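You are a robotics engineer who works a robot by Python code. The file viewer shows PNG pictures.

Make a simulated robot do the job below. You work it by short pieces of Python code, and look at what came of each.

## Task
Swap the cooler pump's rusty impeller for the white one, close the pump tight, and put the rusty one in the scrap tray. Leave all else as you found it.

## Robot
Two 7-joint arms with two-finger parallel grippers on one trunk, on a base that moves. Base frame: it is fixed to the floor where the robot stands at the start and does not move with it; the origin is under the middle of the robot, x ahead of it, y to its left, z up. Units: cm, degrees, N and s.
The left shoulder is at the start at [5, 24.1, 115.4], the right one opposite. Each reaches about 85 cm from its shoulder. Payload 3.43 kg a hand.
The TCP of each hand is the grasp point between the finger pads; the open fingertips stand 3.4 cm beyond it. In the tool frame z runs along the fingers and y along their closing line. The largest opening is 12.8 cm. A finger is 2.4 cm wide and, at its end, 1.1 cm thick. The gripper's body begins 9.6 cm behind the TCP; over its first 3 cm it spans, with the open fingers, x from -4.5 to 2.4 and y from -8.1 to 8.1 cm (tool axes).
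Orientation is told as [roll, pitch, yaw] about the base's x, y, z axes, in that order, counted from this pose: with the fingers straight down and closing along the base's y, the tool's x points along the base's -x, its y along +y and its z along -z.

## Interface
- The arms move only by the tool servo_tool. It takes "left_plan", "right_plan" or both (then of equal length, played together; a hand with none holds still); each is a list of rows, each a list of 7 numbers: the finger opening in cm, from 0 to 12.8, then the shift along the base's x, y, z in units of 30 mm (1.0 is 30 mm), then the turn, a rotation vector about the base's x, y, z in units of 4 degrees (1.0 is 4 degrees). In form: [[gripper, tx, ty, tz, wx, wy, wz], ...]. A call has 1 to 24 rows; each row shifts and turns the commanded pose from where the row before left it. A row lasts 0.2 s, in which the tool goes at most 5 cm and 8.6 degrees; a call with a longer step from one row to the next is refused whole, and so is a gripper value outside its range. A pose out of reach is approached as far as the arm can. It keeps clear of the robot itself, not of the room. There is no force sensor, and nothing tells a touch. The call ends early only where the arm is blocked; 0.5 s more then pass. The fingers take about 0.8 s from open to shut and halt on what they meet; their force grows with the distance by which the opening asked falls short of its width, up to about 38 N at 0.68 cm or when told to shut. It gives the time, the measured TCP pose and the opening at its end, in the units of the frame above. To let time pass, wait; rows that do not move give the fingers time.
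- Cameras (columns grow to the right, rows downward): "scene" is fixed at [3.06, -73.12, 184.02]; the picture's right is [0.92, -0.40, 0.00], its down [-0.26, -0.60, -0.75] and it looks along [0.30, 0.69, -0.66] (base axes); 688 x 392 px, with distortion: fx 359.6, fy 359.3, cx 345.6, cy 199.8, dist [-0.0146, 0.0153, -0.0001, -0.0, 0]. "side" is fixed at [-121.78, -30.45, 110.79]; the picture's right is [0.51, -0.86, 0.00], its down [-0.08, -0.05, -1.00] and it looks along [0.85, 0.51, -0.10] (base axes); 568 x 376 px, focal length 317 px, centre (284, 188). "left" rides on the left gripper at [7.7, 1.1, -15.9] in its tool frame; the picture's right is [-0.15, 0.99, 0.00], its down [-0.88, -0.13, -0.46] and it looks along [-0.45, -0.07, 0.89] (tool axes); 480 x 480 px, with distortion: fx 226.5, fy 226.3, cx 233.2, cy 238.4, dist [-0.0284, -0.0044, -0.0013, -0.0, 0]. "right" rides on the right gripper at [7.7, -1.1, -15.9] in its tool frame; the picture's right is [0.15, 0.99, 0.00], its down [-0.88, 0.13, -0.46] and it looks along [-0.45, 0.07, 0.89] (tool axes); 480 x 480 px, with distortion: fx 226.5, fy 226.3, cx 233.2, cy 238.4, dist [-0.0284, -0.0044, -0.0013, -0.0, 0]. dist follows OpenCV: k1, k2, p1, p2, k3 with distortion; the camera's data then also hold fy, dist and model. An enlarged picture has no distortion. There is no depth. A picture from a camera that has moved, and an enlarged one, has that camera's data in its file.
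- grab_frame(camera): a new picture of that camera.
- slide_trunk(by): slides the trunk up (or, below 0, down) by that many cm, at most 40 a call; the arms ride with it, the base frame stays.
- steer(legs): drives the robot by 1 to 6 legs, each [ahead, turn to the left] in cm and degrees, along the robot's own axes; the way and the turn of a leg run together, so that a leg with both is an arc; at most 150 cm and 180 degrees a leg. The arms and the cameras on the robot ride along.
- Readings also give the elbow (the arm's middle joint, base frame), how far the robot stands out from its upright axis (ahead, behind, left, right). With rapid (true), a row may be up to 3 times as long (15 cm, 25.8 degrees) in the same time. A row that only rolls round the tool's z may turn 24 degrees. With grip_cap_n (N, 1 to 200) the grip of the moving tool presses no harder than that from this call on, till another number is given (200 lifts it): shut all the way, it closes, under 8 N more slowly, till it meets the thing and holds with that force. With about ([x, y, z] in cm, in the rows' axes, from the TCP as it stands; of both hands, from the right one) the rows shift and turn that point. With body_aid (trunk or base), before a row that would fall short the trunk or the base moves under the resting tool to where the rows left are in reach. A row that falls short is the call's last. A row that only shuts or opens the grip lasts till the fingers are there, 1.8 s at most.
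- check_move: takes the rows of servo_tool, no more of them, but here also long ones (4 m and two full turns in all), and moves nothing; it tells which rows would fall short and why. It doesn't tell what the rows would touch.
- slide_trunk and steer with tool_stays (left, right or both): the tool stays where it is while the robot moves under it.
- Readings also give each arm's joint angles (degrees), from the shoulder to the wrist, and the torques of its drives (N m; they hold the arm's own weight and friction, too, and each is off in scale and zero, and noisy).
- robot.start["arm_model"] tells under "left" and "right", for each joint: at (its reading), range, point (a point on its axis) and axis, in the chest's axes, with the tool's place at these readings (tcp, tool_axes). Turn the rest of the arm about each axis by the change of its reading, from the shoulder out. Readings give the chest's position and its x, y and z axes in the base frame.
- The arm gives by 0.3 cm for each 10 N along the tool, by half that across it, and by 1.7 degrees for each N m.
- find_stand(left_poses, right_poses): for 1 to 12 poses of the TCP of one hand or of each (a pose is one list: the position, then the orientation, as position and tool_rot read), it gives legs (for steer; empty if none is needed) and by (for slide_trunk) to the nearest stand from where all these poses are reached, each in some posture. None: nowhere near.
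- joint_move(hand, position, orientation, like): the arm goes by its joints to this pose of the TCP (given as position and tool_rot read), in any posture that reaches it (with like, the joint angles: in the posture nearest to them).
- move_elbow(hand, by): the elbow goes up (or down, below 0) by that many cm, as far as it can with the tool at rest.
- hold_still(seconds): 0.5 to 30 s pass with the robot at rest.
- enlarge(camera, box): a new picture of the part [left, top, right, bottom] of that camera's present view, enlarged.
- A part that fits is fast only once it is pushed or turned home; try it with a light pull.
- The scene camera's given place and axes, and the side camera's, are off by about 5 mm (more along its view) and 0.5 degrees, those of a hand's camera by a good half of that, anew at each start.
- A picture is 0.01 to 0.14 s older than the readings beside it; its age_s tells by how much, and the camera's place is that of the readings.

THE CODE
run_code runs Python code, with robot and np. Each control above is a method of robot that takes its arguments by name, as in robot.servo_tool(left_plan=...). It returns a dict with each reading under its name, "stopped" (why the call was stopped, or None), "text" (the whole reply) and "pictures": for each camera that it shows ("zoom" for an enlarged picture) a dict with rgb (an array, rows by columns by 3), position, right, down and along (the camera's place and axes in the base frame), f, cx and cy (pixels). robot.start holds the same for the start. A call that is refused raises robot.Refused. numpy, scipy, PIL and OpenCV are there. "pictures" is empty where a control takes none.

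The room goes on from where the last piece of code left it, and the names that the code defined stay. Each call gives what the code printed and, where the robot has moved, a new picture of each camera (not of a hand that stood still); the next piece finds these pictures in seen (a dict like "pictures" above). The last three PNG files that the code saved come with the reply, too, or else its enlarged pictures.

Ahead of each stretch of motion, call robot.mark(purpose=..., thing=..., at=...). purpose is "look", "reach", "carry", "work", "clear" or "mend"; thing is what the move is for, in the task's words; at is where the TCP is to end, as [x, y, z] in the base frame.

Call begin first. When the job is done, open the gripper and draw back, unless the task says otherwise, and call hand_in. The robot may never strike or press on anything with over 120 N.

Request:
begin()

```text
The code runs in /workdir/runs/start0.
time_s: 0.0
left_position: [43.98, -1.56, 105.53]
left_tool_rot: [0.0, 0.0, 0.0]
left_opening: 12.77
left_joint angles: [113.2, 8.2, -94.8, 81.8, -67.1, 91.9, -106.9]
left_joint torques: [11.32, 2.42, 8.29, -2.61, -0.03, 0.15, -0.14]
left_elbow: [33.61, 26.49, 127.31]
right_position: [29.13, -36.7, 106.22]
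right_tool_rot: [0.0, 0.0, 0.0]
right_opening: 12.81
right_joint angles: [-7.4, 96.4, 35.9, 127.2, -66.9, 108.1, -136.7]
right_joint torques: [5.08, 9.89, 4.36, -1.78, -0.01, -0.02, 0.06]
right_elbow: [7.26, -54.63, 119.3]
trunk travel left (down, up): [-32.5, 7.6]
robot x, y, heading: [0.16, 0.21, -0.1]
stands out: [48.5, 28.0, 32.4, 61.4]
chest position: [-0.02, -0.03, 115.4]
chest axes: [[1.0, 0.0, 0.0], [0.0, 1.0, 0.0], [0.0, 0.0, 1.0]]
at 0 s; pictures: scene, right, left, side
```

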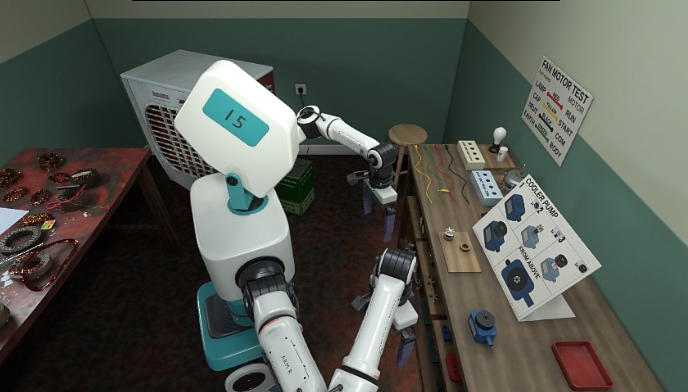

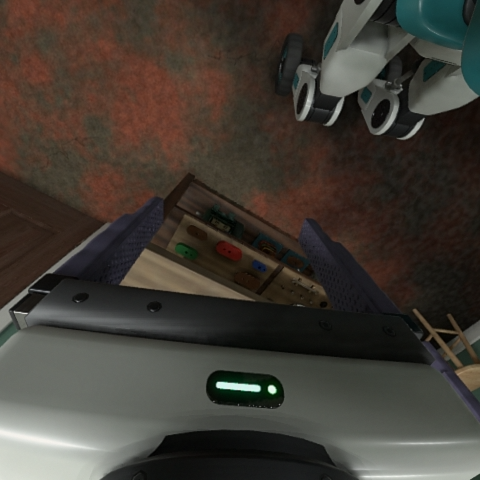

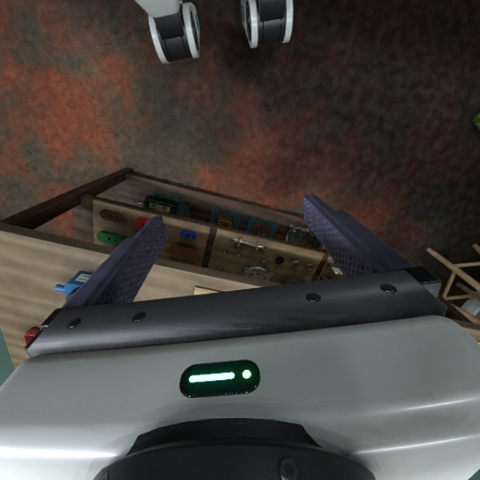

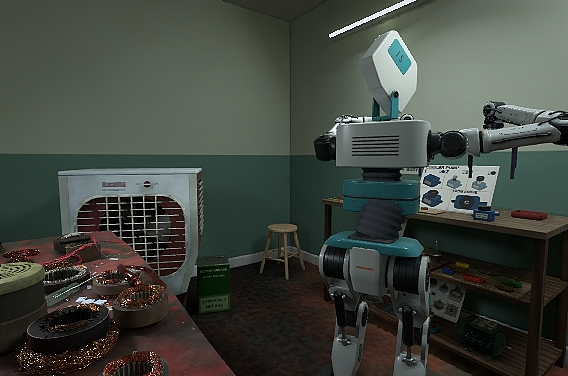

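```python
from PIL import Image
import cv2
def z(cam, box, name):
    r = robot.enlarge(camera=cam, box=box)
    p = r['pictures']['zoom']
    Image.fromarray(p['rgb']).save(name)
    return p
p1=z('scene',[470,170,610,325],'a.png')
p2=z('scene',[455,295,515,355],'b.png')
p3=z('scene',[430,215,490,280],'c.png')
print({k:(v if k!='rgb' else v.shape) for k,v in p1.items()})
print(robot.start.keys())
print(robot.start['arm_model'])
print(robot.start['text'])
```

```text
{'position': array([  3.06, -73.12, 184.02]), 'right': array([ 0.916 , -0.4013,  0.    ]), 'down': array([-0.2632, -0.6009, -0.7548]), 'along': array([ 0.3029,  0.6913, -0.656 ]), 'f': 897.8, 'cx': -142.8, 'cy': 74.6, 'age_s': 0.06, 'rgb': (389, 688, 3)}
dict_keys(['stopped', 'text', 'time_s', 'left_position', 'left_tool_rot', 'left_opening', 'left_joint angles', 'left_joint torques', 'left_elbow', 'right_position', 'right_tool_rot', 'right_opening', 'right_joint angles', 'right_joint torques', 'right_elbow', 'trunk travel left (down, up)', 'robot x, y, heading', 'stands out', 'chest position', 'chest axes', 'pictures', 'arm_model'])
{'left': {'at': [113.19, 8.18, -94.82, 81.8, -67.13, 91.94, -106.88], 'range': [[-66.0, 170.0], [-23.0, 147.0], [-147.0, 147.0], [2.0, 144.0], [-164.0, 164.0], [-115.0, 115.0], [-172.0, 172.0]], 'point': [[5.0, 17.67, 0.0], [5.0, 24.11, 0.0], [13.46, 25.44, 3.62], [33.53, 26.55, 12.04], [38.09, 17.94, 13.15], [44.03, -1.56, 13.85], [44.04, -1.57, 8.35]], 'axis': [[0.0, -1.0, 0.0], [-0.3937, 0.0, 0.9192], [-0.9099, -0.1422, -0.3897], [0.3813, 0.0832, -0.9207], [-0.2915, 0.9559, -0.0344], [0.9565, 0.2917, 0.0004], [-0.0005, 0.0004, 1.0]], 'slides': [False, False, False, False, False, False, False], 'tcp': [44.05, -1.57, -9.75], 'tool_axes': [[-1.0, -0.0015, -0.0005], [-0.0015, 1.0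, -0.0004], [0.0005, -0.0004, -1.0]]}, 'right': {'at': [-7.38, 96.36, 35.86, 127.15, -66.88, 108.11, -136.66], 'range': [[-66.0, 170.0], [-23.0, 147.0], [-147.0, 147.0], [2.0, 144.0], [-164.0, 164.0], [-115.0, 115.0], [-172.0, 172.0]], 'point': [[5.0, -17.68, 0.0], [5.0, -24.12, 0.0], [5.13, -33.36, 1.02], [7.2, -54.79, 4.35], [14.92, -50.04, 8.08], [29.03, -36.74, 14.42], [29.03, -36.74, 8.92]], 'axis': [[0.0, -1.0, 0.0], [-0.9917, 0.0, 0.1285], [0.0142, -0.9938, 0.1098], [-0.4774, 0.0898, 0.8741], [0.6917, 0.6519, 0.3108], [-0.6859, 0.7277, -0.0001], [0.0001, -0.0001, -1.0]], 'slides': [False, False, False, False, False, False, False], 'tcp': [29.03, -36.75, -9.18], 'tool_axes': [[-1.0, 0.0007, -0.0001], [0.0007, 1.0, -0.0001], [0.0001, -0.0001, -1.0]]}}
time_s: 0.0
left_position: [43.98, -1.56, 105.53]
left_tool_rot: [0.0, 0.0, 0.0]
left_opening: 12.77
left_joint angles: [113.2, 8.2, -94.8, 81.8, -67.1, 91.9, -106.9]
left_joint torques: [11.32, 2.42, 8.29, -2.61, -0.03, 0.15, -0.14]
left_elbow: [33.61, 26.49, 127.31]
right_position: [29.13, -36.7, 106.22]
right_tool_rot: [0.0, 0.0, 0.0]
right_opening: 12.81
right_joint angles: [-7.4, 96.4, 35.9, 127.2, -66.9, 108.1, -136.7]
right_joint torques: [5.08, 9.89, 4.36, -1.78, -0.01, -0.02, 0.06]
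right_elbow: [7.26, -54.63, 119.3]
trunk travel left (down, up): [-32.5, 7.6]
robot x, y, heading: [0.16, 0.21, -0.1]
stands out: [48.5, 28.0, 32.4, 61.4]
chest position: [-0.02, -0.03, 115.4]
chest axes: [[1.0, 0.0, 0.0], [0.0, 1.0, 0.0], [0.0, 0.0, 1.0]]
at 0 s; pictures: a.png, b.png, c.png
```

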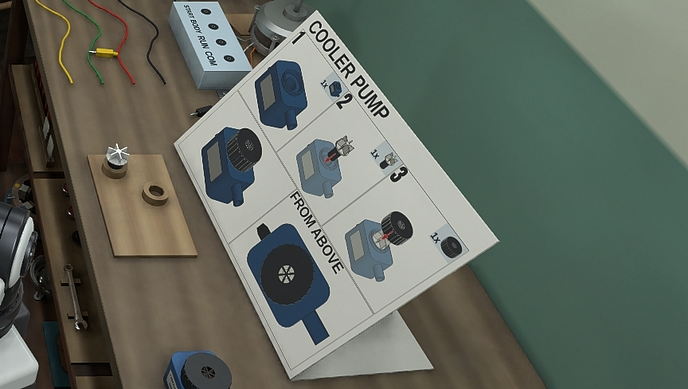

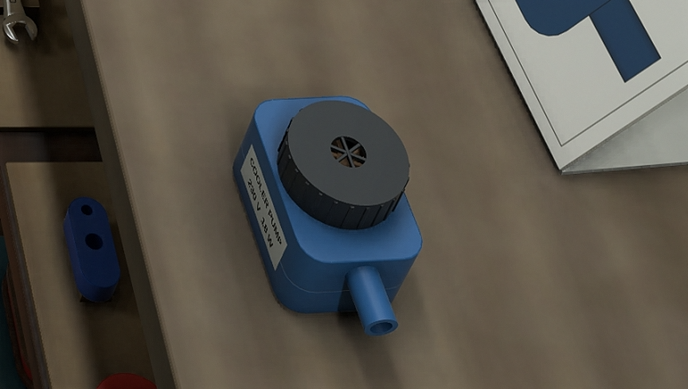

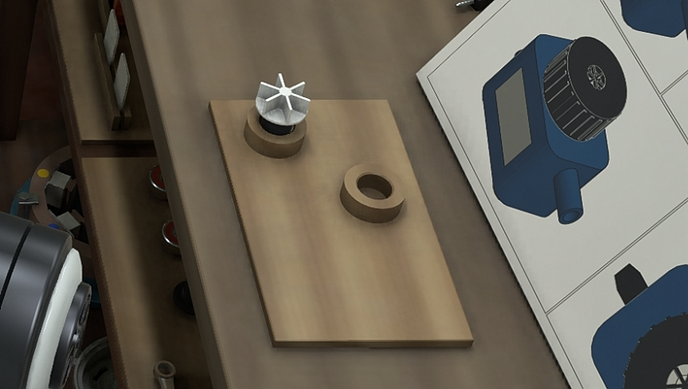

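```python
p1=z('scene',[485,185,565,260],'a.png')
p2=z('scene',[495,240,600,320],'b.png')
p3=z('side',[415,155,555,235],'c.png')
```

```text
at 0 s; pictures: a.png, b.png, c.png
```

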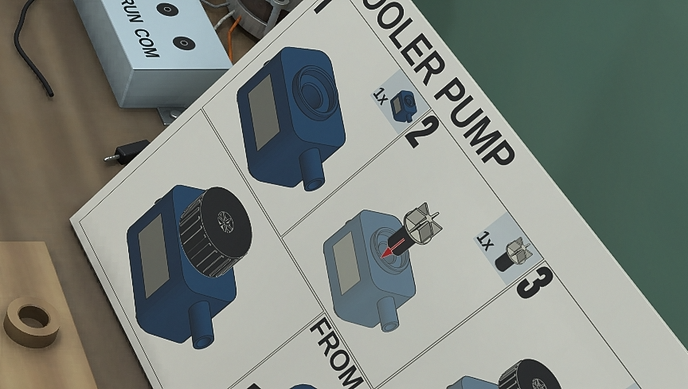

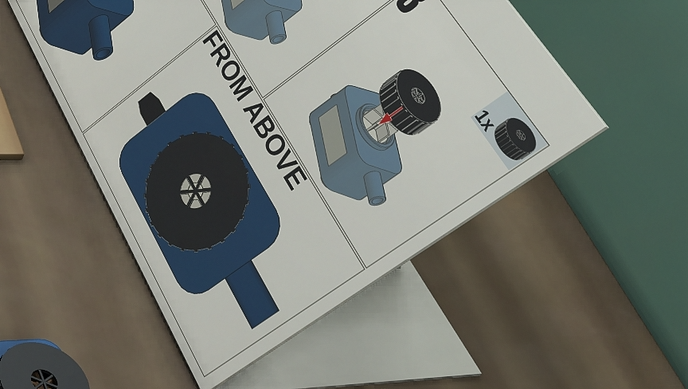

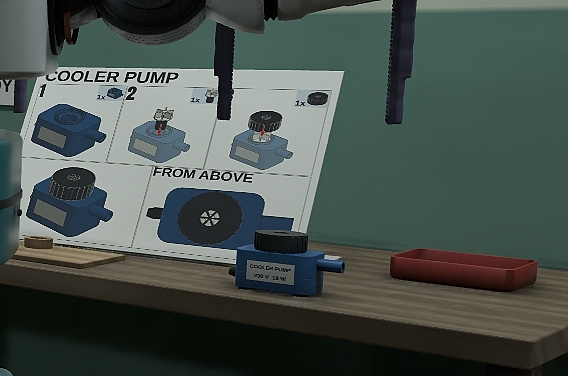

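```python
S1=z('side',[463,200,509,230],'a.png')
S2=z('side',[405,195,465,225],'b.png')
S3=z('scene',[460,303,506,353],'c.png')
for p in (S1,S2,S3): print({k:(v if k!='rgb' else v.shape) for k,v in p.items()})
```

```text
{'position': array([-121.78,  -30.45,  110.79]), 'right': array([ 0.5131, -0.8583,  0.    ]), 'down': array([-0.0827, -0.0495, -0.9953]), 'along': array([ 0.8543,  0.5107, -0.0964]), 'f': 3910.0, 'cx': -2210.3, 'cy': -145.4, 'age_s': 0.102, 'rgb': (376, 568, 3)}
{'position': array([-121.78,  -30.45,  110.79]), 'right': array([ 0.5131, -0.8583,  0.    ]), 'down': array([-0.0827, -0.0495, -0.9953]), 'along': array([ 0.8543,  0.5107, -0.0964]), 'f': 2997.6, 'cx': -1145.5, 'cy': -20.3, 'age_s': 0.102, 'rgb': (376, 568, 3)}
{'position': array([  3.06, -73.12, 184.02]), 'right': array([ 0.916 , -0.4013,  0.    ]), 'down': array([-0.2632, -0.6009, -0.7548]), 'along': array([ 0.3029,  0.6913, -0.656 ]), 'f': 2778.5, 'cx': -720.9, 'cy': -800.1, 'age_s': 0.06, 'rgb': (389, 688, 3)}
at 0 s; pictures: a.png, b.png, c.png
```

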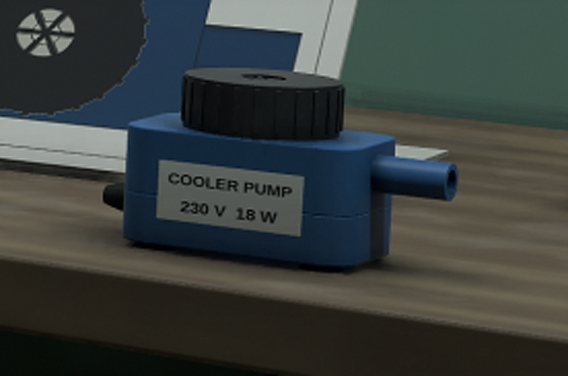

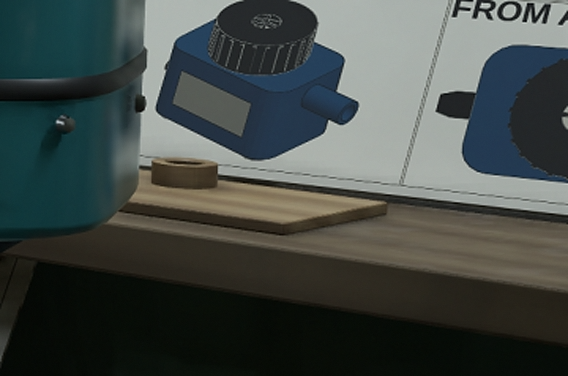

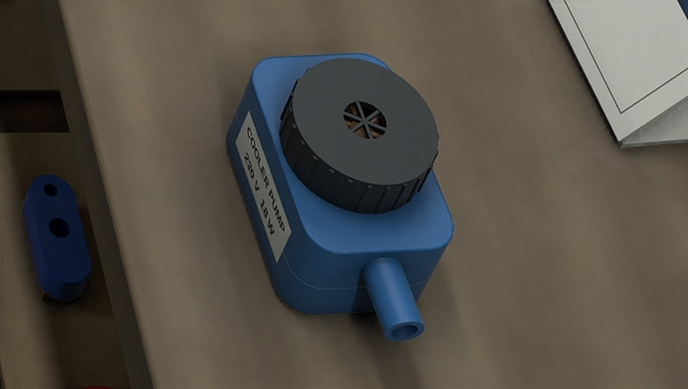

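```python
np.set_printoptions(precision=2,suppress=True,linewidth=160)
def ray(p,u,v):
    x=(u-p['cx'])/p['f']; y=(v-p['cy'])/p.get('fy',p['f'])
    if 'dist' in p and p['dist'] is not None:
        K=np.array([[p['f'],0,p['cx']],[0,p.get('fy',p['f']),p['cy']],[0,0,1.]])
        xy=cv2.undistortPoints(np.array([[[u,v]]],float),K,np.array(p['dist'],float))[0,0]
        x,y=xy
    d=np.array(p['along'])+x*np.array(p['right'])+y*np.array(p['down'])
    return np.array(p['position'],float), d/np.linalg.norm(d)
def tri(*obs):
    A=np.zeros((3,3));b=np.zeros(3);rs=[]
    for p,u,v in obs:
        o,d=ray(p,u,v);M=np.eye(3)-np.outer(d,d);A+=M;b+=M@o;rs.append((o,M))
    X=np.linalg.solve(A,b)
    return X,[round(float(np.linalg.norm(M@(X-o))),2) for o,M in rs]
def onz(p,u,v,zz):
    o,d=ray(p,u,v);return o+d*(zz-o[2])/d[2]
def proj(p,X):
    X=np.atleast_2d(np.array(X,float))-np.array(p['position'])
    c=np.stack([X@np.array(p['right']),X@np.array(p['down']),X@np.array(p['along'])],1)
    K=np.array([[p['f'],0,p['cx']],[0,p.get('fy',p['f']),p['cy']],[0,0,1.]])
    d=np.array(p['dist'],float) if p.get('dist') is not None else np.zeros(5)
    return cv2.projectPoints(c,np.zeros(3),np.zeros(3),K,d)[0][:,0]
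print('cap top',tri((S1,264,76),(S3,365,120)))
print('spout',tri((S1,452,181),(S3,405,331)))
print('card corner',tri((S1,447,150),(S3,620,145)))
B=z('scene',[430,215,490,280],'c.png')
print('board near-front corner top',tri((S2,287,225),(B,274,342)))
print('board near-back corner top',tri((S2,386,205),(B,472,341)))
print('empty ring top',tri((S2,184,161),(B,374,186)))
print(seen['scene'].keys() if 'seen' in globals() and seen else robot.start['pictures']['scene'].keys())
T=z('scene',[540,330,625,392],'a.png')
T2=z('side',[500,195,568,240],'b.png')
```

```text
cap top (array([ 65.09, -36.47,  86.31]), [0.44, 0.44])
spout (array([ 62.67, -42.86,  82.97]), [0.44, 0.44])
card corner (array([ 75.13, -41.91,  83.02]), [1.19, 1.19])
board near-front corner top (array([ 69.34, -13.88,  79.51]), [0.35, 0.35])
board near-back corner top (array([ 80.51, -18.4 ,  79.37]), [0.49, 0.49])
empty ring top (array([81.74, -6.86, 80.94]), [0.49, 0.49])
dict_keys(['position', 'right', 'down', 'along', 'f', 'cx', 'cy', 'fy', 'dist', 'model', 'age_s', 'rgb'])
at 0 s; pictures: c.png, a.png, b.png
```

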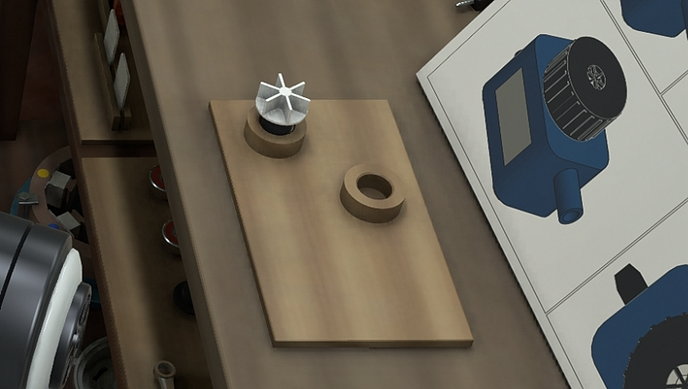

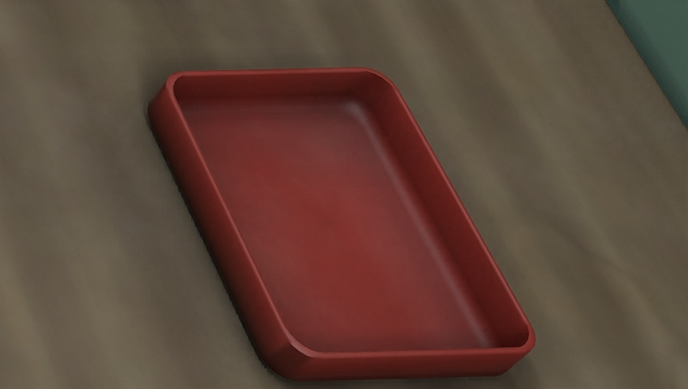

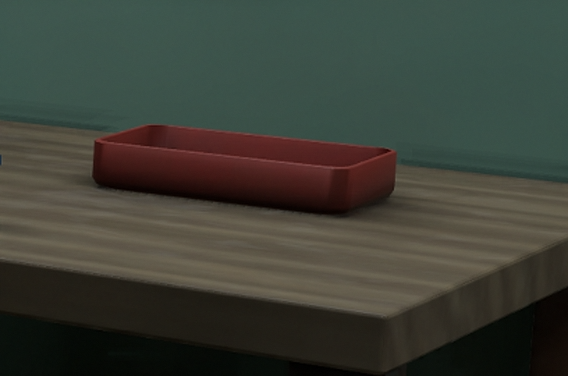

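```python
sc=robot.start['pictures']['scene']; sd=robot.start['pictures']['side']
print('tray corners',tri((T,172,76),(T2,96,141)),tri((T,300,350),(T2,340,168)),tri((T,530,343),(T2,394,150)),tri((T,378,71),(T2,155,125)))
zt=78.6
for uv in [(405,147),(420,215),(440,280),(465,392)]: print('edge',onz(sc,*uv,zt))
print('edge z',onz(S3,60,10,zt),onz(S3,160,380,zt), onz(B,130,0,zt),onz(B,218,380,zt))
print('bench corner', onz(T2,388,318,zt))
for uv in [(209,100),(387,99),(472,341),(274,342)]: print('board',onz(B,*uv,79.4))
print('white ring top', onz(B,275,128,80.9), 'imp top',[onz(B,285,91,h) for h in (83,84,85)])
print('card bottom',onz(sc,473,229,zt),onz(sc,519,322,zt))
for uv in [(256,57),(380,53),(462,250),(309,254)]: print('pump top',onz(S3,*uv,84.1))
print('cap edge', onz(S3,292,105,86.3),onz(S3,438,135,86.3))
for uv in [(182,78),(345,88),(182,126),(342,134),(128,122),(393,140),(126,240),(340,265)]:
    o,d=ray(S1,*uv); t=(np.array([65.09,-36.47,86.31])-o)@S1['along']/(d@S1['along']); print(uv,o+t*d)
```

```text
tray corners (array([ 81.55, -49.28,  81.96]), [0.54, 0.54]) (array([ 76.49, -60.73,  82.14]), [0.57, 0.57]) (array([ 85.85, -64.6 ,  82.18]), [0.51, 0.51]) (array([ 90.69, -53.13,  82.03]), [0.48, 0.48])
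edge [98.42 64.86 78.6 ]
edge [76.83 16.18 78.6 ]
edge [ 65.04 -15.42  78.6 ]
edge [ 49.43 -49.78  78.6 ]
edge z [ 61.25 -24.59  78.6 ] [ 55.04 -39.78  78.6 ] [78.5  15.46 78.6 ] [ 65.04 -14.77  78.6 ]
bench corner [ 49.66 -58.54  78.6 ]
board [77.39  4.3  79.4 ]
board [88.46 -0.45 79.4 ]
board [ 80.3  -18.97  79.4 ]
board [ 69.29 -14.23  79.4 ]
white ring top [78.82 -0.68 80.9 ] imp top [array([79.86,  0.32, 83.  ]), array([79.1, -0.4, 84. ]), array([78.34, -1.13, 85.  ])]
card bottom [92.18  0.34 78.6 ] [ 78.78 -39.42  78.6 ]
pump top [ 64.19 -32.11  84.1 ]
pump top [ 68.91 -33.97  84.1 ]
pump top [ 66.05 -41.98  84.1 ]
pump top [ 60.59 -39.76  84.1 ]
cap edge [ 62.77 -35.28  86.3 ] [ 67.1  -38.58  86.3 ]
(182, 78) [ 63.15 -33.2   86.43]
(345, 88) [ 66.51 -38.9   86.03]
(182, 126) [ 62.98 -33.29  84.49]
(342, 134) [ 66.29 -38.89  84.16]
(128, 122) [ 61.87 -31.4   84.65]
(393, 140) [ 67.34 -40.68  83.92]
(126, 240) [ 61.43 -31.57  79.88]
(340, 265) [ 65.81 -39.08  78.86]
at 0 s; pictures: none, as the robot has not moved
```

```python
H1=z('scene',[335,135,415,250],'a.png')
H2=z('side',[420,95,568,190],'b.png')
H3=z('scene',[438,220,474,256],'c.png')
lc=robot.start['pictures']['left']; rc=robot.start['pictures']['right']
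for uv in [(175,62),(268,48)]: print('wheel L',onz(lc,*uv,6))
for uv in [(320,125),(395,137),(280,70)]: print('wheel R',onz(rc,*uv,6))
print('shelf',onz(lc,128,168,15),onz(rc,190,175,15))
print({k:v for k,v in lc.items() if k!='rgb'})
```

```text
wheel L [  9.8  -21.07   6.  ]
wheel L [10.78 17.53  6.  ]
wheel R [16.02  1.98  6.  ]
wheel R [15.23 39.33  6.  ]
wheel R [ -1.8  -21.19   6.  ]
shelf [ 47.26 -50.95  15.  ] [ 45.55 -54.56  15.  ]
{'position': array([ 36.3 ,  -0.47, 121.45]), 'right': array([ 0.15,  0.99, -0.  ]), 'down': array([ 0.88, -0.13,  0.46]), 'along': array([ 0.45, -0.07, -0.89]), 'f': 226.5, 'cx': 233.2, 'cy': 238.4, 'fy': 226.3, 'dist': array([-0.03, -0.  , -0.  , -0.  ,  0.  ]), 'model': 'radial', 'age_s': 0.023}
at 0 s; pictures: a.png, b.png, c.png
```

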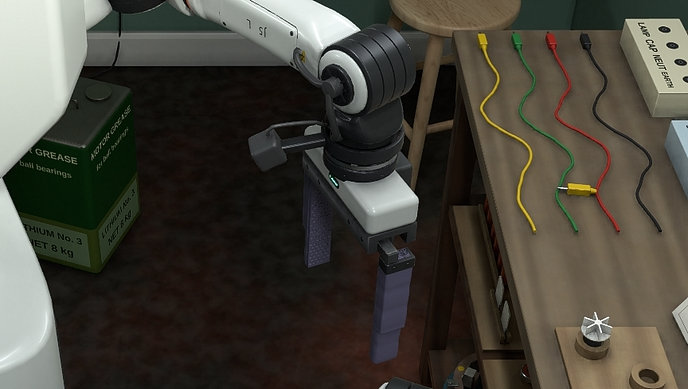

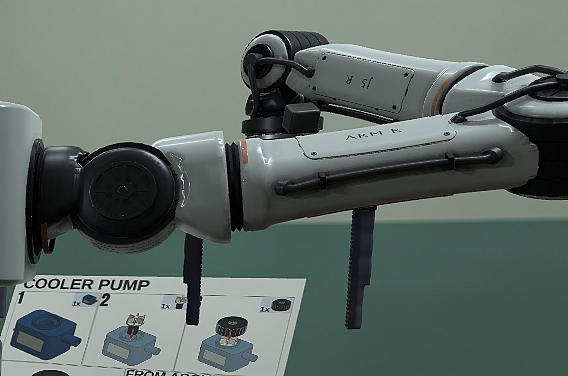

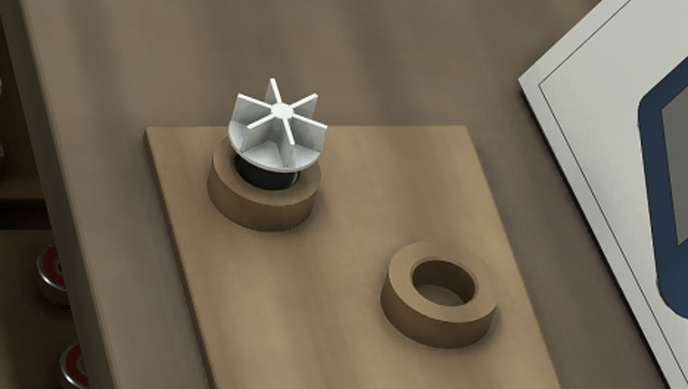

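```python
from scipy.spatial.transform import Rotation as Rot
from scipy.optimize import least_squares
AM=robot.start['arm_model']
R0=np.diag([-1.,1,-1])
def R_of(rpy): return Rot.from_euler('xyz',rpy,degrees=True).as_matrix()@R0
def rpy_of(R): return Rot.from_matrix(R@R0.T).as_euler('xyz',degrees=True)
def Rz(a): return Rot.from_euler('z',a,degrees=True).as_matrix()
def fk(h,q):
    m=AM[h];R=np.eye(3);t=np.zeros(3);pts=[]
    for i in range(7):
        p=np.array(m['point'][i]);a=np.array(m['axis'][i]);a=a/np.linalg.norm(a)
        pts.append(R@p+t)
        Ri=Rot.from_rotvec(a*np.radians(q[i]-m['at'][i])).as_matrix()
        t=R@(p-Ri@p)+t;R=R@Ri
    return R@np.array(m['tcp'])+t,R@np.array(m['tool_axes']).T,np.array(pts)
def ik(h,P,R,q0,w=0.01):
    lo,hi=np.array(AM[h]['range']).T
    def f(q):
        p,r,_=fk(h,q)
        return np.r_[p-P,20*Rot.from_matrix(r@R.T).as_rotvec(),w*(q-q0)*np.array([1,1,1,1,.5,.5,.1])]
    s=least_squares(f,np.clip(q0,lo+.1,hi-.1),bounds=(lo,hi))
    return s.x,np.linalg.norm(s.fun[:6])
ang=-23.
D=Rz(ang)@[1,0,0];L=Rz(ang)@[0,1,0];Z=np.array([0,0,1.])
def dl(X): return np.array([X@D,X@L,X[2]])
def W(d,l,zz): return d*D+l*L+zz*Z
def Rhold(th,Lv):
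    zz=np.cos(np.radians(th))*Lv-np.sin(np.radians(th))*Z; x=np.sin(np.radians(th))*Lv+np.cos(np.radians(th))*Z
    return np.c_[x,np.cross(zz,x),zz]
print(dl(np.array([65.09,-36.47,86.3])),dl(np.array([79.1,-.4,84])),dl(np.array([81.74,-6.86,81])),dl(np.array([83.6,-57,82])))
qL=np.array(AM['left']['at']);qR=np.array(AM['right']['at'])
for d0,l0 in [(26,0),(28,-3),(30,0)]:
    c=np.array([d0,l0,115.4]); print(d0,l0)
    for nm,P in [('pump',[74.1,-8.1,88]),('pumpup',[74.1,-8.1,97]),('white',[73,30.5,86]),('ring',[78,25.6,86])]:
        q,e=ik('left',np.array(P)-c,R0,qL);print(' ',nm,q,round(e,2),fk('left',q)[2][3]+c)
    q,e=ik('right',np.array([74.1,-9.8,81.4])-c,Rhold(22,np.array([0,1.,0])),np.array([20,60,30,100,-60,80,-40.]));print('  hold',q,round(e,2),fk('right',q)[2][3]+c)
# pump direction
P6=z('scene',[465,305,501,350],'a.png')
print({k:v for k,v in P6.items() if k!='rgb'})
```

```text
[74.17 -8.14 86.3 ] [72.97 30.54 84.  ] [77.92 25.62 81.  ] [ 99.23 -19.8   82.  ]
26 0
  pump [  94.62   -6.62 -105.01   63.75  -78.83   78.19 -111.39] 0.02 [ 61.51  18.62 117.35]
  pumpup [ 103.35   -6.06 -100.08   63.29  -72.97   85.93 -112.44] 0.02 [ 60.87  18.88 122.13]
  white [  99.3    54.74 -113.04   98.39  -86.79   74.04 -137.89] 0.02 [ 50.27  48.36 117.76]
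  ring [  97.14   41.92 -111.4    85.87  -83.26   73.92 -138.01] 0.01 [ 55.21  43.43 117.7 ]
  hold [ 22.4   17.92  -9.39  76.22 -92.2   88.22 -82.44] 0.02 [ 44.1  -33.34  88.8 ]
28 -3
  pump [  96.33    0.36 -105.73   75.93  -79.8    76.46 -106.53] 0.01 [ 63.88  19.38 118.28]
  pumpup [ 104.73    1.2  -100.21   75.51  -73.21   84.4  -107.84] 0.01 [ 63.1   19.79 122.95]
  white [  99.81   61.21 -113.24  101.97  -88.31   74.79 -140.43] 0.02 [ 49.43  47.39 117.44]
  ring [  98.17   48.23 -112.27   91.02  -84.63   73.86 -139.05] 0.02 [ 54.91  43.   117.78]
  hold [ 18.82  17.44 -12.36  82.8  -92.78  84.19 -78.94] 0.01 [ 44.43 -36.    87.92]
30 0
  pump [  96.33   -4.08 -105.38   75.14  -79.59   76.46 -102.87] 0.01 [ 65.65  19.98 118.27]
  pumpup [ 104.99   -3.19  -99.62   74.73  -72.74   84.16 -104.25] 0.01 [ 64.88  20.42 123.05]
  white [ 100.23   60.43 -113.6   108.26  -89.74   74.55 -133.26] 0.02 [ 51.76  50.17 117.61]
  ring [  98.78   47.24 -112.58   96.97  -85.84   73.38 -132.06] 0.02 [ 57.26  45.62 118.06]
  hold [ 14.94  22.01 -10.62  86.69 -89.02  84.95 -79.55] 0.01 [ 44.34 -35.39  88.01]
{'position': array([  3.06, -73.12, 184.02]), 'right': array([ 0.92, -0.4 ,  0.  ]), 'down': array([-0.26, -0.6 , -0.75]), 'along': array([ 0.3 ,  0.69, -0.66]), 'f': 3080.5, 'cx': -836.3, 'cy': -904.0, 'age_s': 0.06}
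at 0 s; pictures: a.png
```

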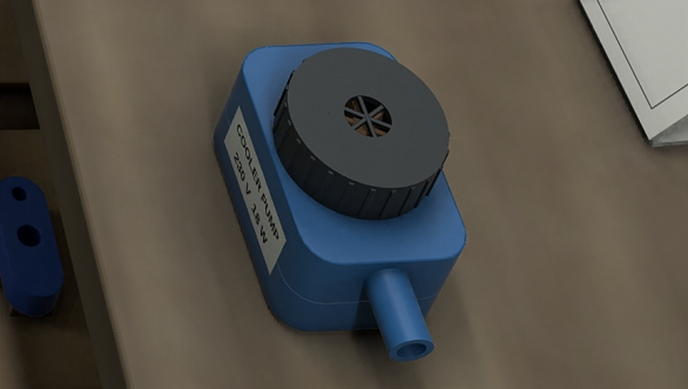

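```python
def angof(a,b): v=b-a; return np.degrees(np.arctan2(v[1],v[0]))
a,b=onz(P6,240,107,83.2),onz(P6,286,241,83.2);print('label top',angof(b,a)-90,np.linalg.norm(a-b))
a,b=onz(P6,224,140,80.5),onz(P6,270,274,80.5);print('label bot',angof(b,a)-90)
a,b=onz(P6,335,265,84.1),onz(P6,440,260,84.1);print('end edge',angof(a,b))
a,b=onz(P6,265,46,84.1),onz(P6,360,43,84.1);print('far edge',angof(a,b))
a,b=onz(P6,445,175,84.1),onz(P6,465,232,84.1);print('back edge',angof(b,a)-90)
def overlay(p,curves,name,scale=1):
    im=p['rgb'].copy()
    if scale!=1: im=cv2.resize(im,None,fx=scale,fy=scale,interpolation=cv2.INTER_CUBIC)
    for i,c in enumerate(curves):
        uv=(proj(p,c)+.5)*scale-.5
        cv2.polylines(im,[np.round(uv*16).astype(np.int32)],False,[(255,255,0),(255,0,255),(0,255,0),(0,255,255)][i%4],1,cv2.LINE_AA,4)
    Image.fromarray(im).save(name)
def circ(c,r,n=60):
    t=np.linspace(0,2*np.pi,n);return np.array(c)+np.c_[r*np.cos(t),r*np.sin(t),0*t]
def rect(c,w,l,a):
    return np.array(c)+(Rz(a)@np.array([[w/2,l/2,0],[-w/2,l/2,0],[-w/2,-l/2,0],[w/2,-l/2,0],[w/2,l/2,0]]).T).T
c=onz(P6,368,116,86.3);print(c)
overlay(P6,[circ(c,2.95),circ(c-[0,0,2.1],3),rect(c-[0,0,2.2],6.4,9.2,-25),rect([c[0],c[1],79],6.4,9.2,-25)],'a.png',2)
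c2=tri((S1,264,76),(S3,365,120))[0]; o,d=ray(S1,264,76); c2=o+d*((c2-o)@d)
overlay(S1,[circ(c2,3.25),circ(c2-[0,0,2.1],3.25),rect(c2-[0,0,2.2],6.8,9.6,-25),rect(c2-[0,0,7.2],6.8,9.6,-25)],'b.png',2)
```

```text
label top -20.99493639439649 5.187348665011868
label bot -20.612221575117147
end edge -20.807016000631798
far edge -21.642680315454115
back edge -23.142893130289778
[ 64.96 -36.94  86.3 ]
at 0 s; pictures: a.png, b.png
```

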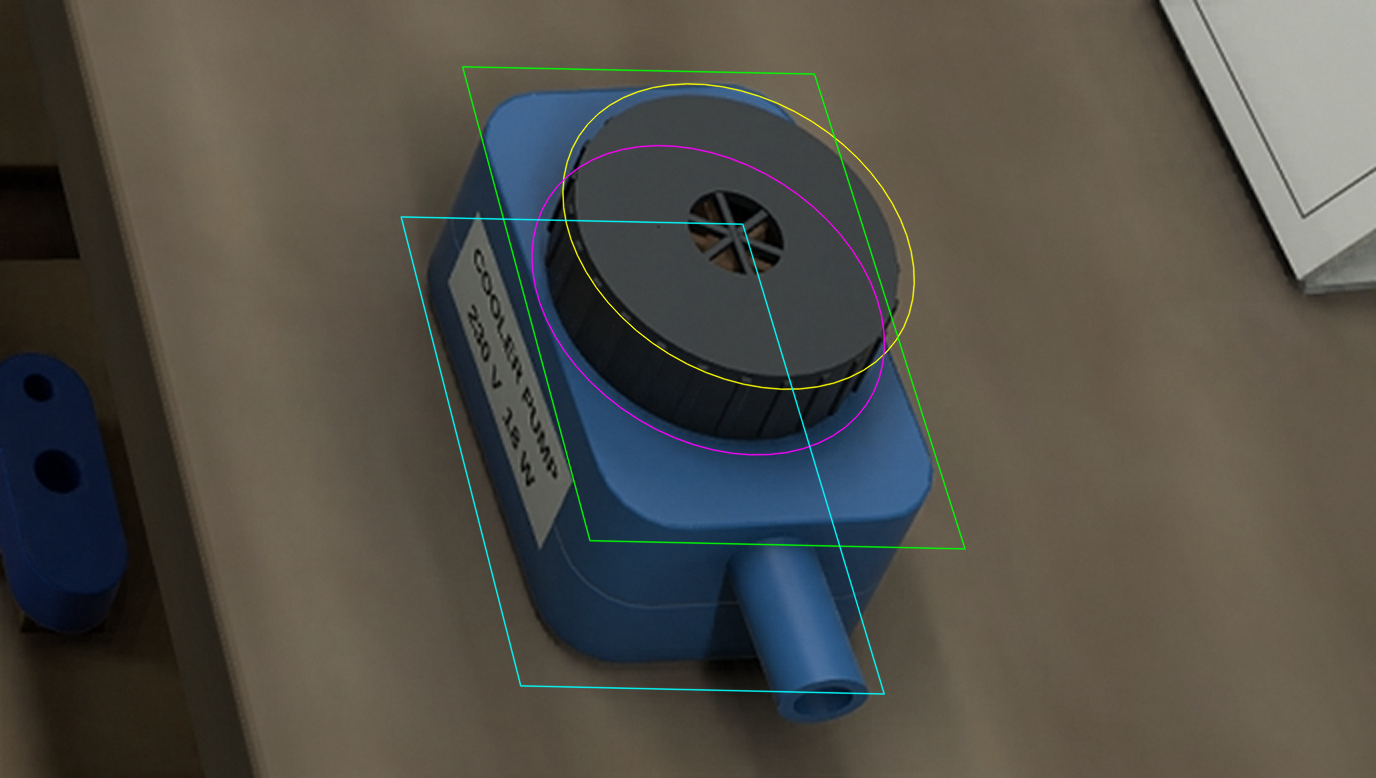

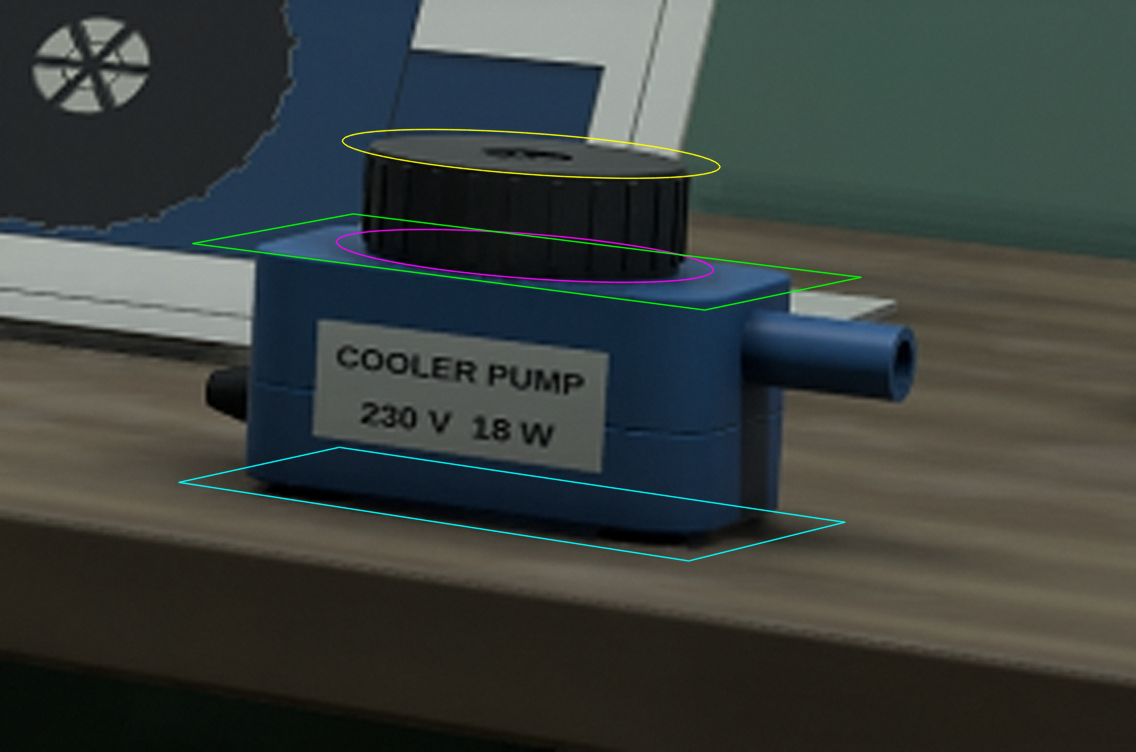

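```python
def show(r):
    print('stopped',r['stopped'],'t',r['time_s'])
    for h in ('left','right'):
        print(h,r[h+'_position'],r[h+'_tool_rot'],r[h+'_opening'],'q',r[h+'_joint angles'],'tau',r[h+'_joint torques'],'el',r[h+'_elbow'])
    print(r['robot x, y, heading'],r['chest position'])
robot.mark(purpose='reach',thing='cooler pump',at=[65.3,-35,105.5])
r=robot.steer(legs=[[0,-27],[30,0]])
show(r);print(r['text'])
```

```text
stopped None t 3.7
left [64.85, -35.28, 105.6] [0.0, 0.0, -27.4] 12.77 q [113.2, 8.2, -94.8, 81.8, -67.2, 92.0, -106.9] tau [11.68, 2.97, 8.35, -2.77, -0.07, 0.13, -0.15] el [68.36, -5.55, 127.24]
right [35.3, -59.61, 106.11] [0.0, 0.0, -27.5] 12.81 q [-7.3, 96.3, 35.8, 127.1, -66.9, 108.1, -136.7] tau [5.24, 9.78, 4.33, -1.75, 0.0, -0.03, 0.05] el [7.82, -65.22, 119.79]
[26.5, -13.43, -27.7] [26.54, -13.51, 115.45]
time_s: 3.7
left_position: [64.85, -35.28, 105.6]
left_tool_rot: [0.0, 0.0, -27.4]
left_opening: 12.77
left_joint angles: [113.2, 8.2, -94.8, 81.8, -67.2, 92.0, -106.9]
left_joint torques: [11.68, 2.97, 8.35, -2.77, -0.07, 0.13, -0.15]
left_elbow: [68.36, -5.55, 127.24]
right_position: [35.3, -59.61, 106.11]
right_tool_rot: [0.0, 0.0, -27.5]
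right_opening: 12.81
right_joint angles: [-7.3, 96.3, 35.8, 127.1, -66.9, 108.1, -136.7]
right_joint torques: [5.24, 9.78, 4.33, -1.75, 0.0, -0.03, 0.05]
right_elbow: [7.82, -65.22, 119.79]
trunk travel left (down, up): [-32.5, 7.6]
robot x, y, heading: [26.5, -13.43, -27.7]
stands out: [48.6, 28.0, 32.4, 61.4]
chest position: [26.54, -13.51, 115.45]
chest axes: [[0.8872, -0.4613, -0.0003], [0.4613, 0.8872, 0.0], [0.0002, -0.0002, 1.0]]
at 4 s; pictures: scene, right, left, side
```

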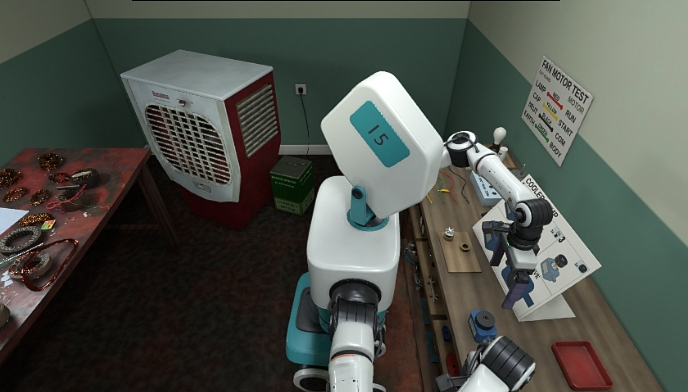

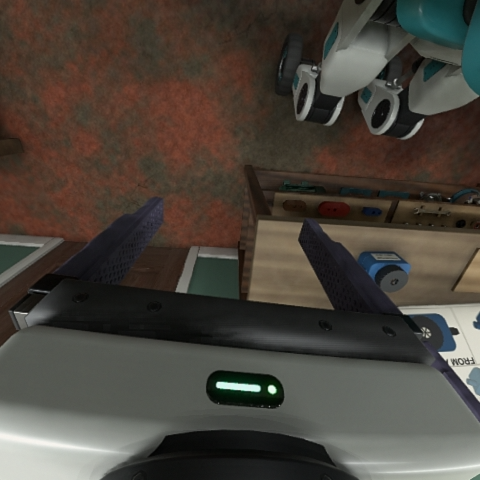

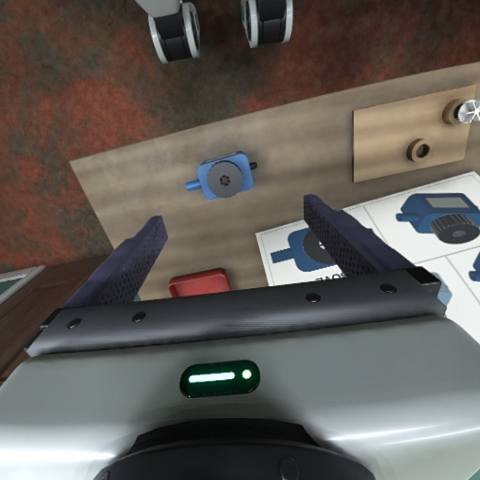

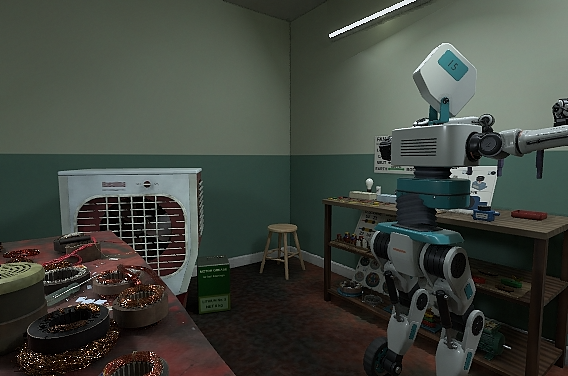

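```python
A1=z('left',[180,135,270,225],'a.png')
A2=z('right',[345,232,425,312],'b.png')
A3=z('left',[340,70,480,210],'c.png')
for p in (A1,A2,A3): print({k:v for k,v in p.items() if k!='rgb'},p['rgb'].shape)
```

```text
{'position': array([ 58.46, -30.87, 121.44]), 'right': array([ 0.59,  0.81, -0.  ]), 'down': array([ 0.72, -0.52,  0.46]), 'along': array([ 0.37, -0.27, -0.89]), 'f': 1198.8, 'cx': 283.8, 'cy': 550.9, 'age_s': 0.047} (480, 480, 3)
{'position': array([ 27.97, -57.07, 122.02]), 'right': array([0.33, 0.95, 0.  ]), 'down': array([ 0.84, -0.29,  0.46]), 'along': array([ 0.43, -0.15, -0.89]), 'f': 1280.0, 'cx': -636.7, 'cy': 42.9, 'age_s': 0.02} (480, 480, 3)
{'position': array([ 58.46, -30.87, 121.44]), 'right': array([ 0.59,  0.81, -0.  ]), 'down': array([ 0.72, -0.52,  0.46]), 'along': array([ 0.37, -0.27, -0.89]), 'f': 684.4, 'cx': -325.1, 'cy': 556.9, 'age_s': 0.047} (480, 480, 3)
at 4 s; pictures: a.png, b.png, c.png
```

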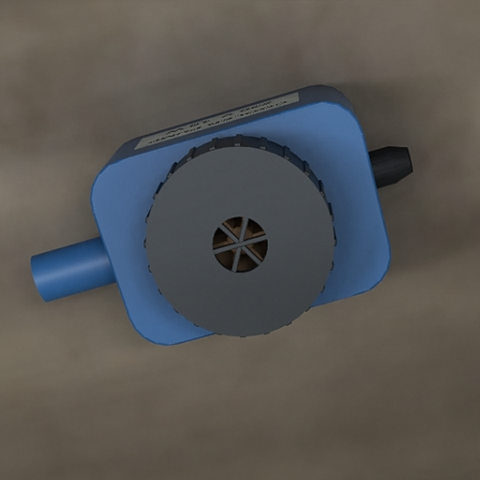

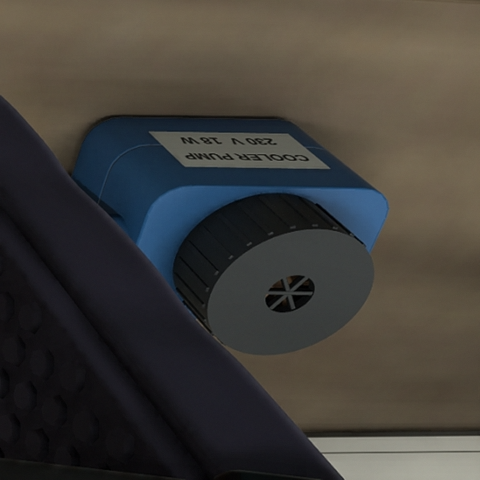

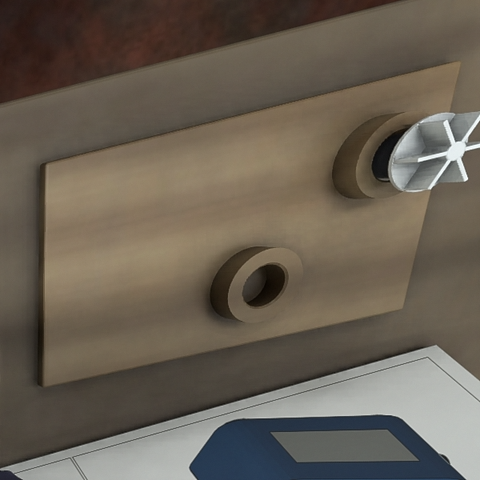

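```python
print('cap',tri((A1,240,244),(A2,290,293)),tri((A1,240,244),(A2,290,293),(P6,368,116),(S1,264,76)))
print('label top right',tri((A1,299,102),(A2,330,169)),'top left',tri((A1,134,150),(A2,185,167)))
print('label bot right',tri((A1,298,92),(A2,288,134)))
print('white top',tri((A3,455,151),(H3,282,111)))
print('empty ring top',tri((A3,265,285),(H3,443,280)))
print('board c1',tri((A3,46,163),(B,274,342)),'c2',tri((A3,43,386),(B,472,341)),'c3',tri((A3,459,62),(B,209,100)))
for zz in (86.3,86.8):
    c=onz(A1,240,244,zz); print(c)
c=tri((A1,240,244),(A2,290,293))[0]
for i,p in enumerate((A1,A2)):
    overlay(p,[circ(c,2.75),circ(c-[0,0,2.0],2.8),rect(c-[0,0,2.1],6.0,8.4,-21),rect(c-[0,0,6.7],6.0,8.4,-21)],'ab'[i]+'.png',2)
```

```text
cap (array([ 63.93, -36.38,  87.48]), [0.01, 0.01]) (array([ 64.4 , -36.43,  86.74]), [0.35, 0.43, 0.73, 0.42])
label top right (array([ 62.14, -33.01,  84.17]), [0.05, 0.05]) top left (array([ 60.37, -37.8 ,  84.17]), [0.03, 0.03])
label bot right (array([ 62.11, -33.  ,  81.86]), [0.05, 0.05])
white top (array([75.41, -3.92, 88.92]), [0.07, 0.07])
empty ring top (array([ 77.77, -10.22,  86.08]), [0.37, 0.37])
board c1 (array([ 67.97, -14.9 ,  81.39]), [0.43, 0.43]) c2 (array([ 79.75, -18.77,  79.65]), [0.49, 0.49]) c3 (array([74.46,  1.28, 83.57]), [0.05, 0.05])
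[ 64.13 -36.58  86.3 ]
[ 64.05 -36.5   86.8 ]
at 4 s; pictures: a.png, b.png
```

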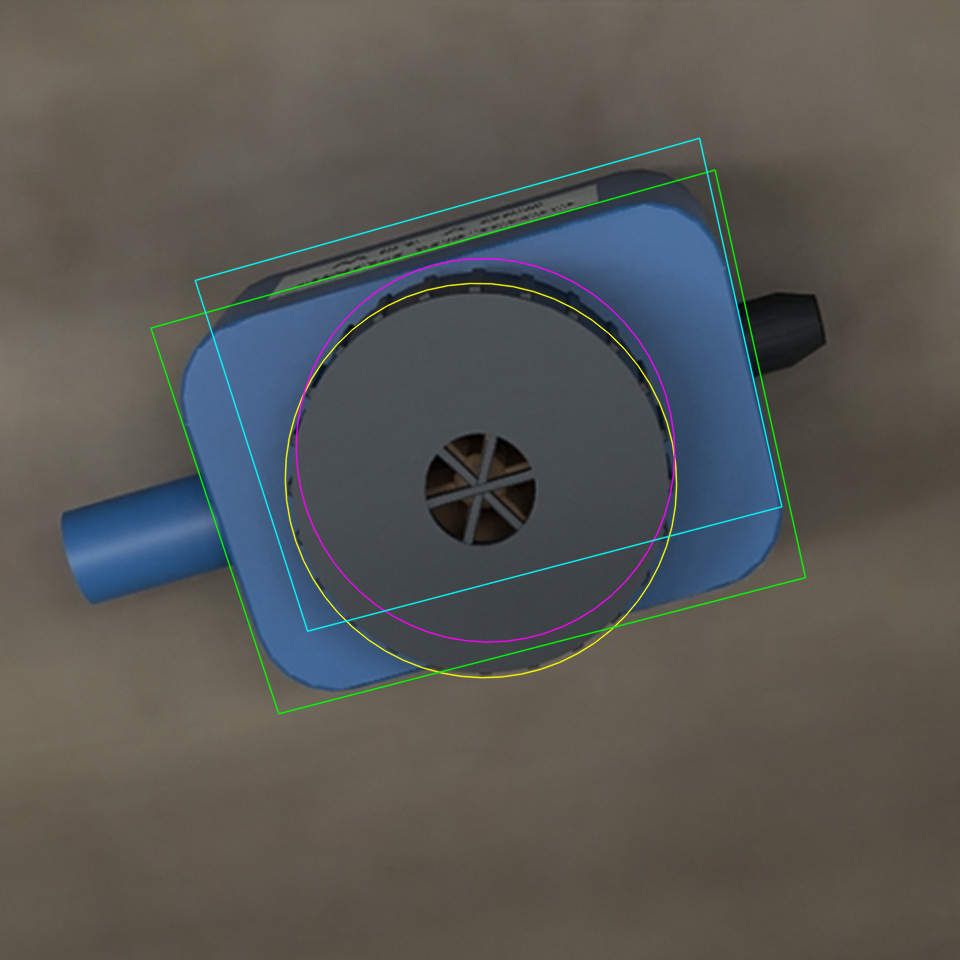

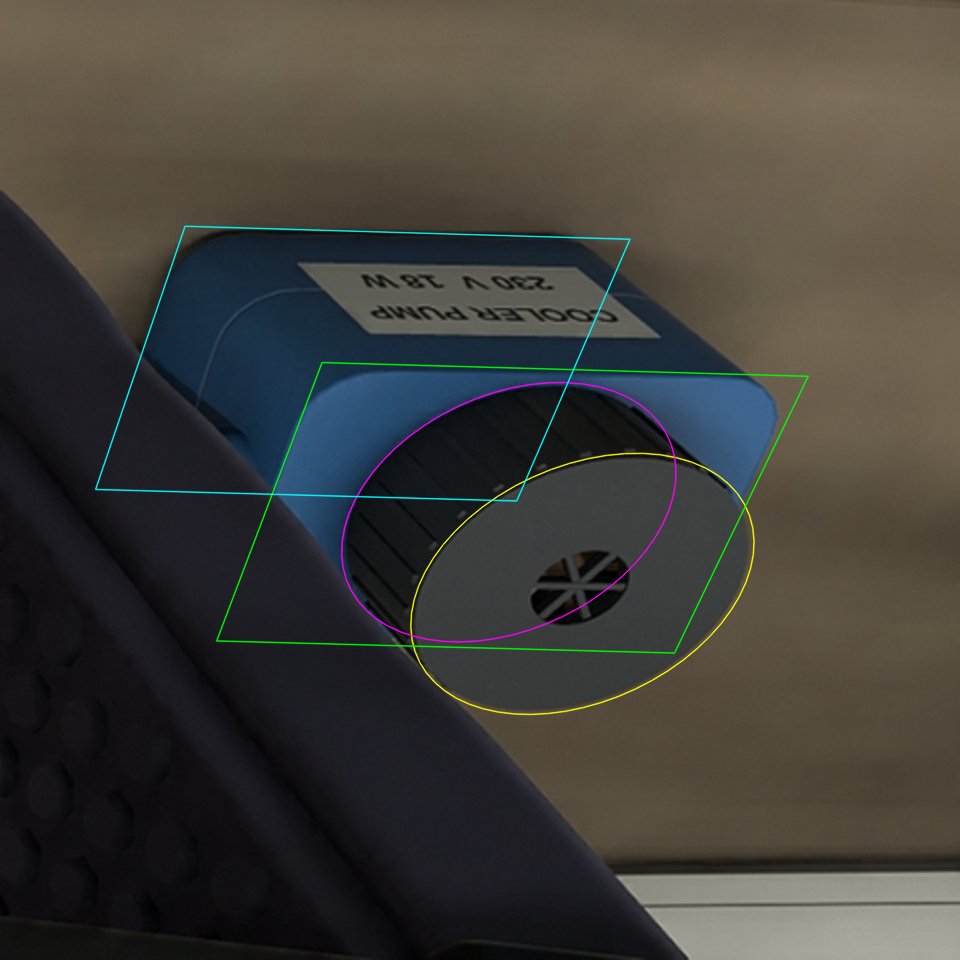

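```python
from scipy.spatial.transform import Slerp
cmd={}
last=r
def sync(h,r=None):
    r=r or last
    cmd[h]=[np.array(r[h+'_position'],float),R_of(r[h+'_tool_rot']),None]
sync('left');sync('right');cmd['left'][2]=12.8;cmd['right'][2]=12.8
def ease(n,e=0.25):
    t=(np.arange(n)+.5)/n; w=np.minimum(1,np.minimum(t,1-t)/e+0.25); return np.r_[0,np.cumsum(w)/w.sum()]
def rows_from(h,poses):
    P,R,g=cmd[h];out=[]
    for p,r_,gg in poses:
        out.append([float(gg)]+list((np.array(p)-P)/3.)+list(np.degrees(Rot.from_matrix(r_@R.T).as_rotvec())/4.));P,R=np.array(p),r_
    return [[float(x) for x in row] for row in out]
def seg(h,P1,R1=None,g1=None,n=8,start=None,via=None,e=0.25):
    P0,R0_,g0=start or cmd[h]
    R1=R0_ if R1 is None else R1; g1=g0 if g1 is None else g1
    s=ease(n,e)[1:] if e else np.arange(1,n+1)/n
    rv=Rot.from_matrix(R1@R0_.T).as_rotvec();P1=np.array(P1,float)
    ctrl=np.array([P0]+[np.array(v,float) for v in (via or [])]+[P1])
    def bez(t):
        c=ctrl.copy()
        while len(c)>1: c=(1-t)*c[:-1]+t*c[1:]
        return c[0]
    return [(bez(t),Rot.from_rotvec(rv*t).as_matrix()@R0_,g1) for t in s]
def go(left=None,right=None,check=False,**kw):
    global last
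    a={}
    if left: a['left_plan']=rows_from('left',left)
    if right: a['right_plan']=rows_from('right',right)
    if check:
        for k,v in a.items():
            v=np.array(v);print(k,len(v),'max step',np.linalg.norm(v[:,1:4],axis=1).max()*3,np.linalg.norm(v[:,4:],axis=1).max()*4)
        print(robot.check_move(**a)['text']);return
    r=robot.servo_tool(**a,**kw);last=r
    for h,ps in (('left',left),('right',right)):
        if ps: cmd[h]=[np.array(ps[-1][0],float),ps[-1][1],ps[-1][2]]
    show(r)
    for h in ('left','right'):
        print(h,'err',np.array(r[h+'_position'])-cmd[h][0],np.degrees(Rot.from_matrix(R_of(r[h+'_tool_rot'])@cmd[h][1].T).as_rotvec()))
    if r['stopped']: print(r['text'])
    return r
def Rdown(yaw): return Rz(yaw)@R0
pa=-21.;Lp=Rz(pa)@[0,1,0];Dp=Rz(pa)@[1,0,0]
C=np.array([64.05,-36.45,87.0])
Rh=Rhold(19,Lp)
preR=np.r_[(C-11.5*Lp)[:2],87.0]
pr=seg('right',preR,Rh,9.6,n=19)
pl=seg('left',[C[0],C[1],96.5],Rdown(-84),8.6,n=19)
go(pl,pr,check=True)
```

```text
left_plan 19 max step 0.5626515632885011 3.457877813504831
right_plan 19 max step 2.050149368408241 6.427000420514504
right hand would fall short: row 16, 17, 18, 19 (row 16: joint 1, 2 at its end (1 is at the shoulder); short by 0.5 cm and 2.0 degrees; another posture of the arm reaches the last pose; with body_aid the robot looks for a place from which the rows are in reach)
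at 4 s; pictures: scene, side
```

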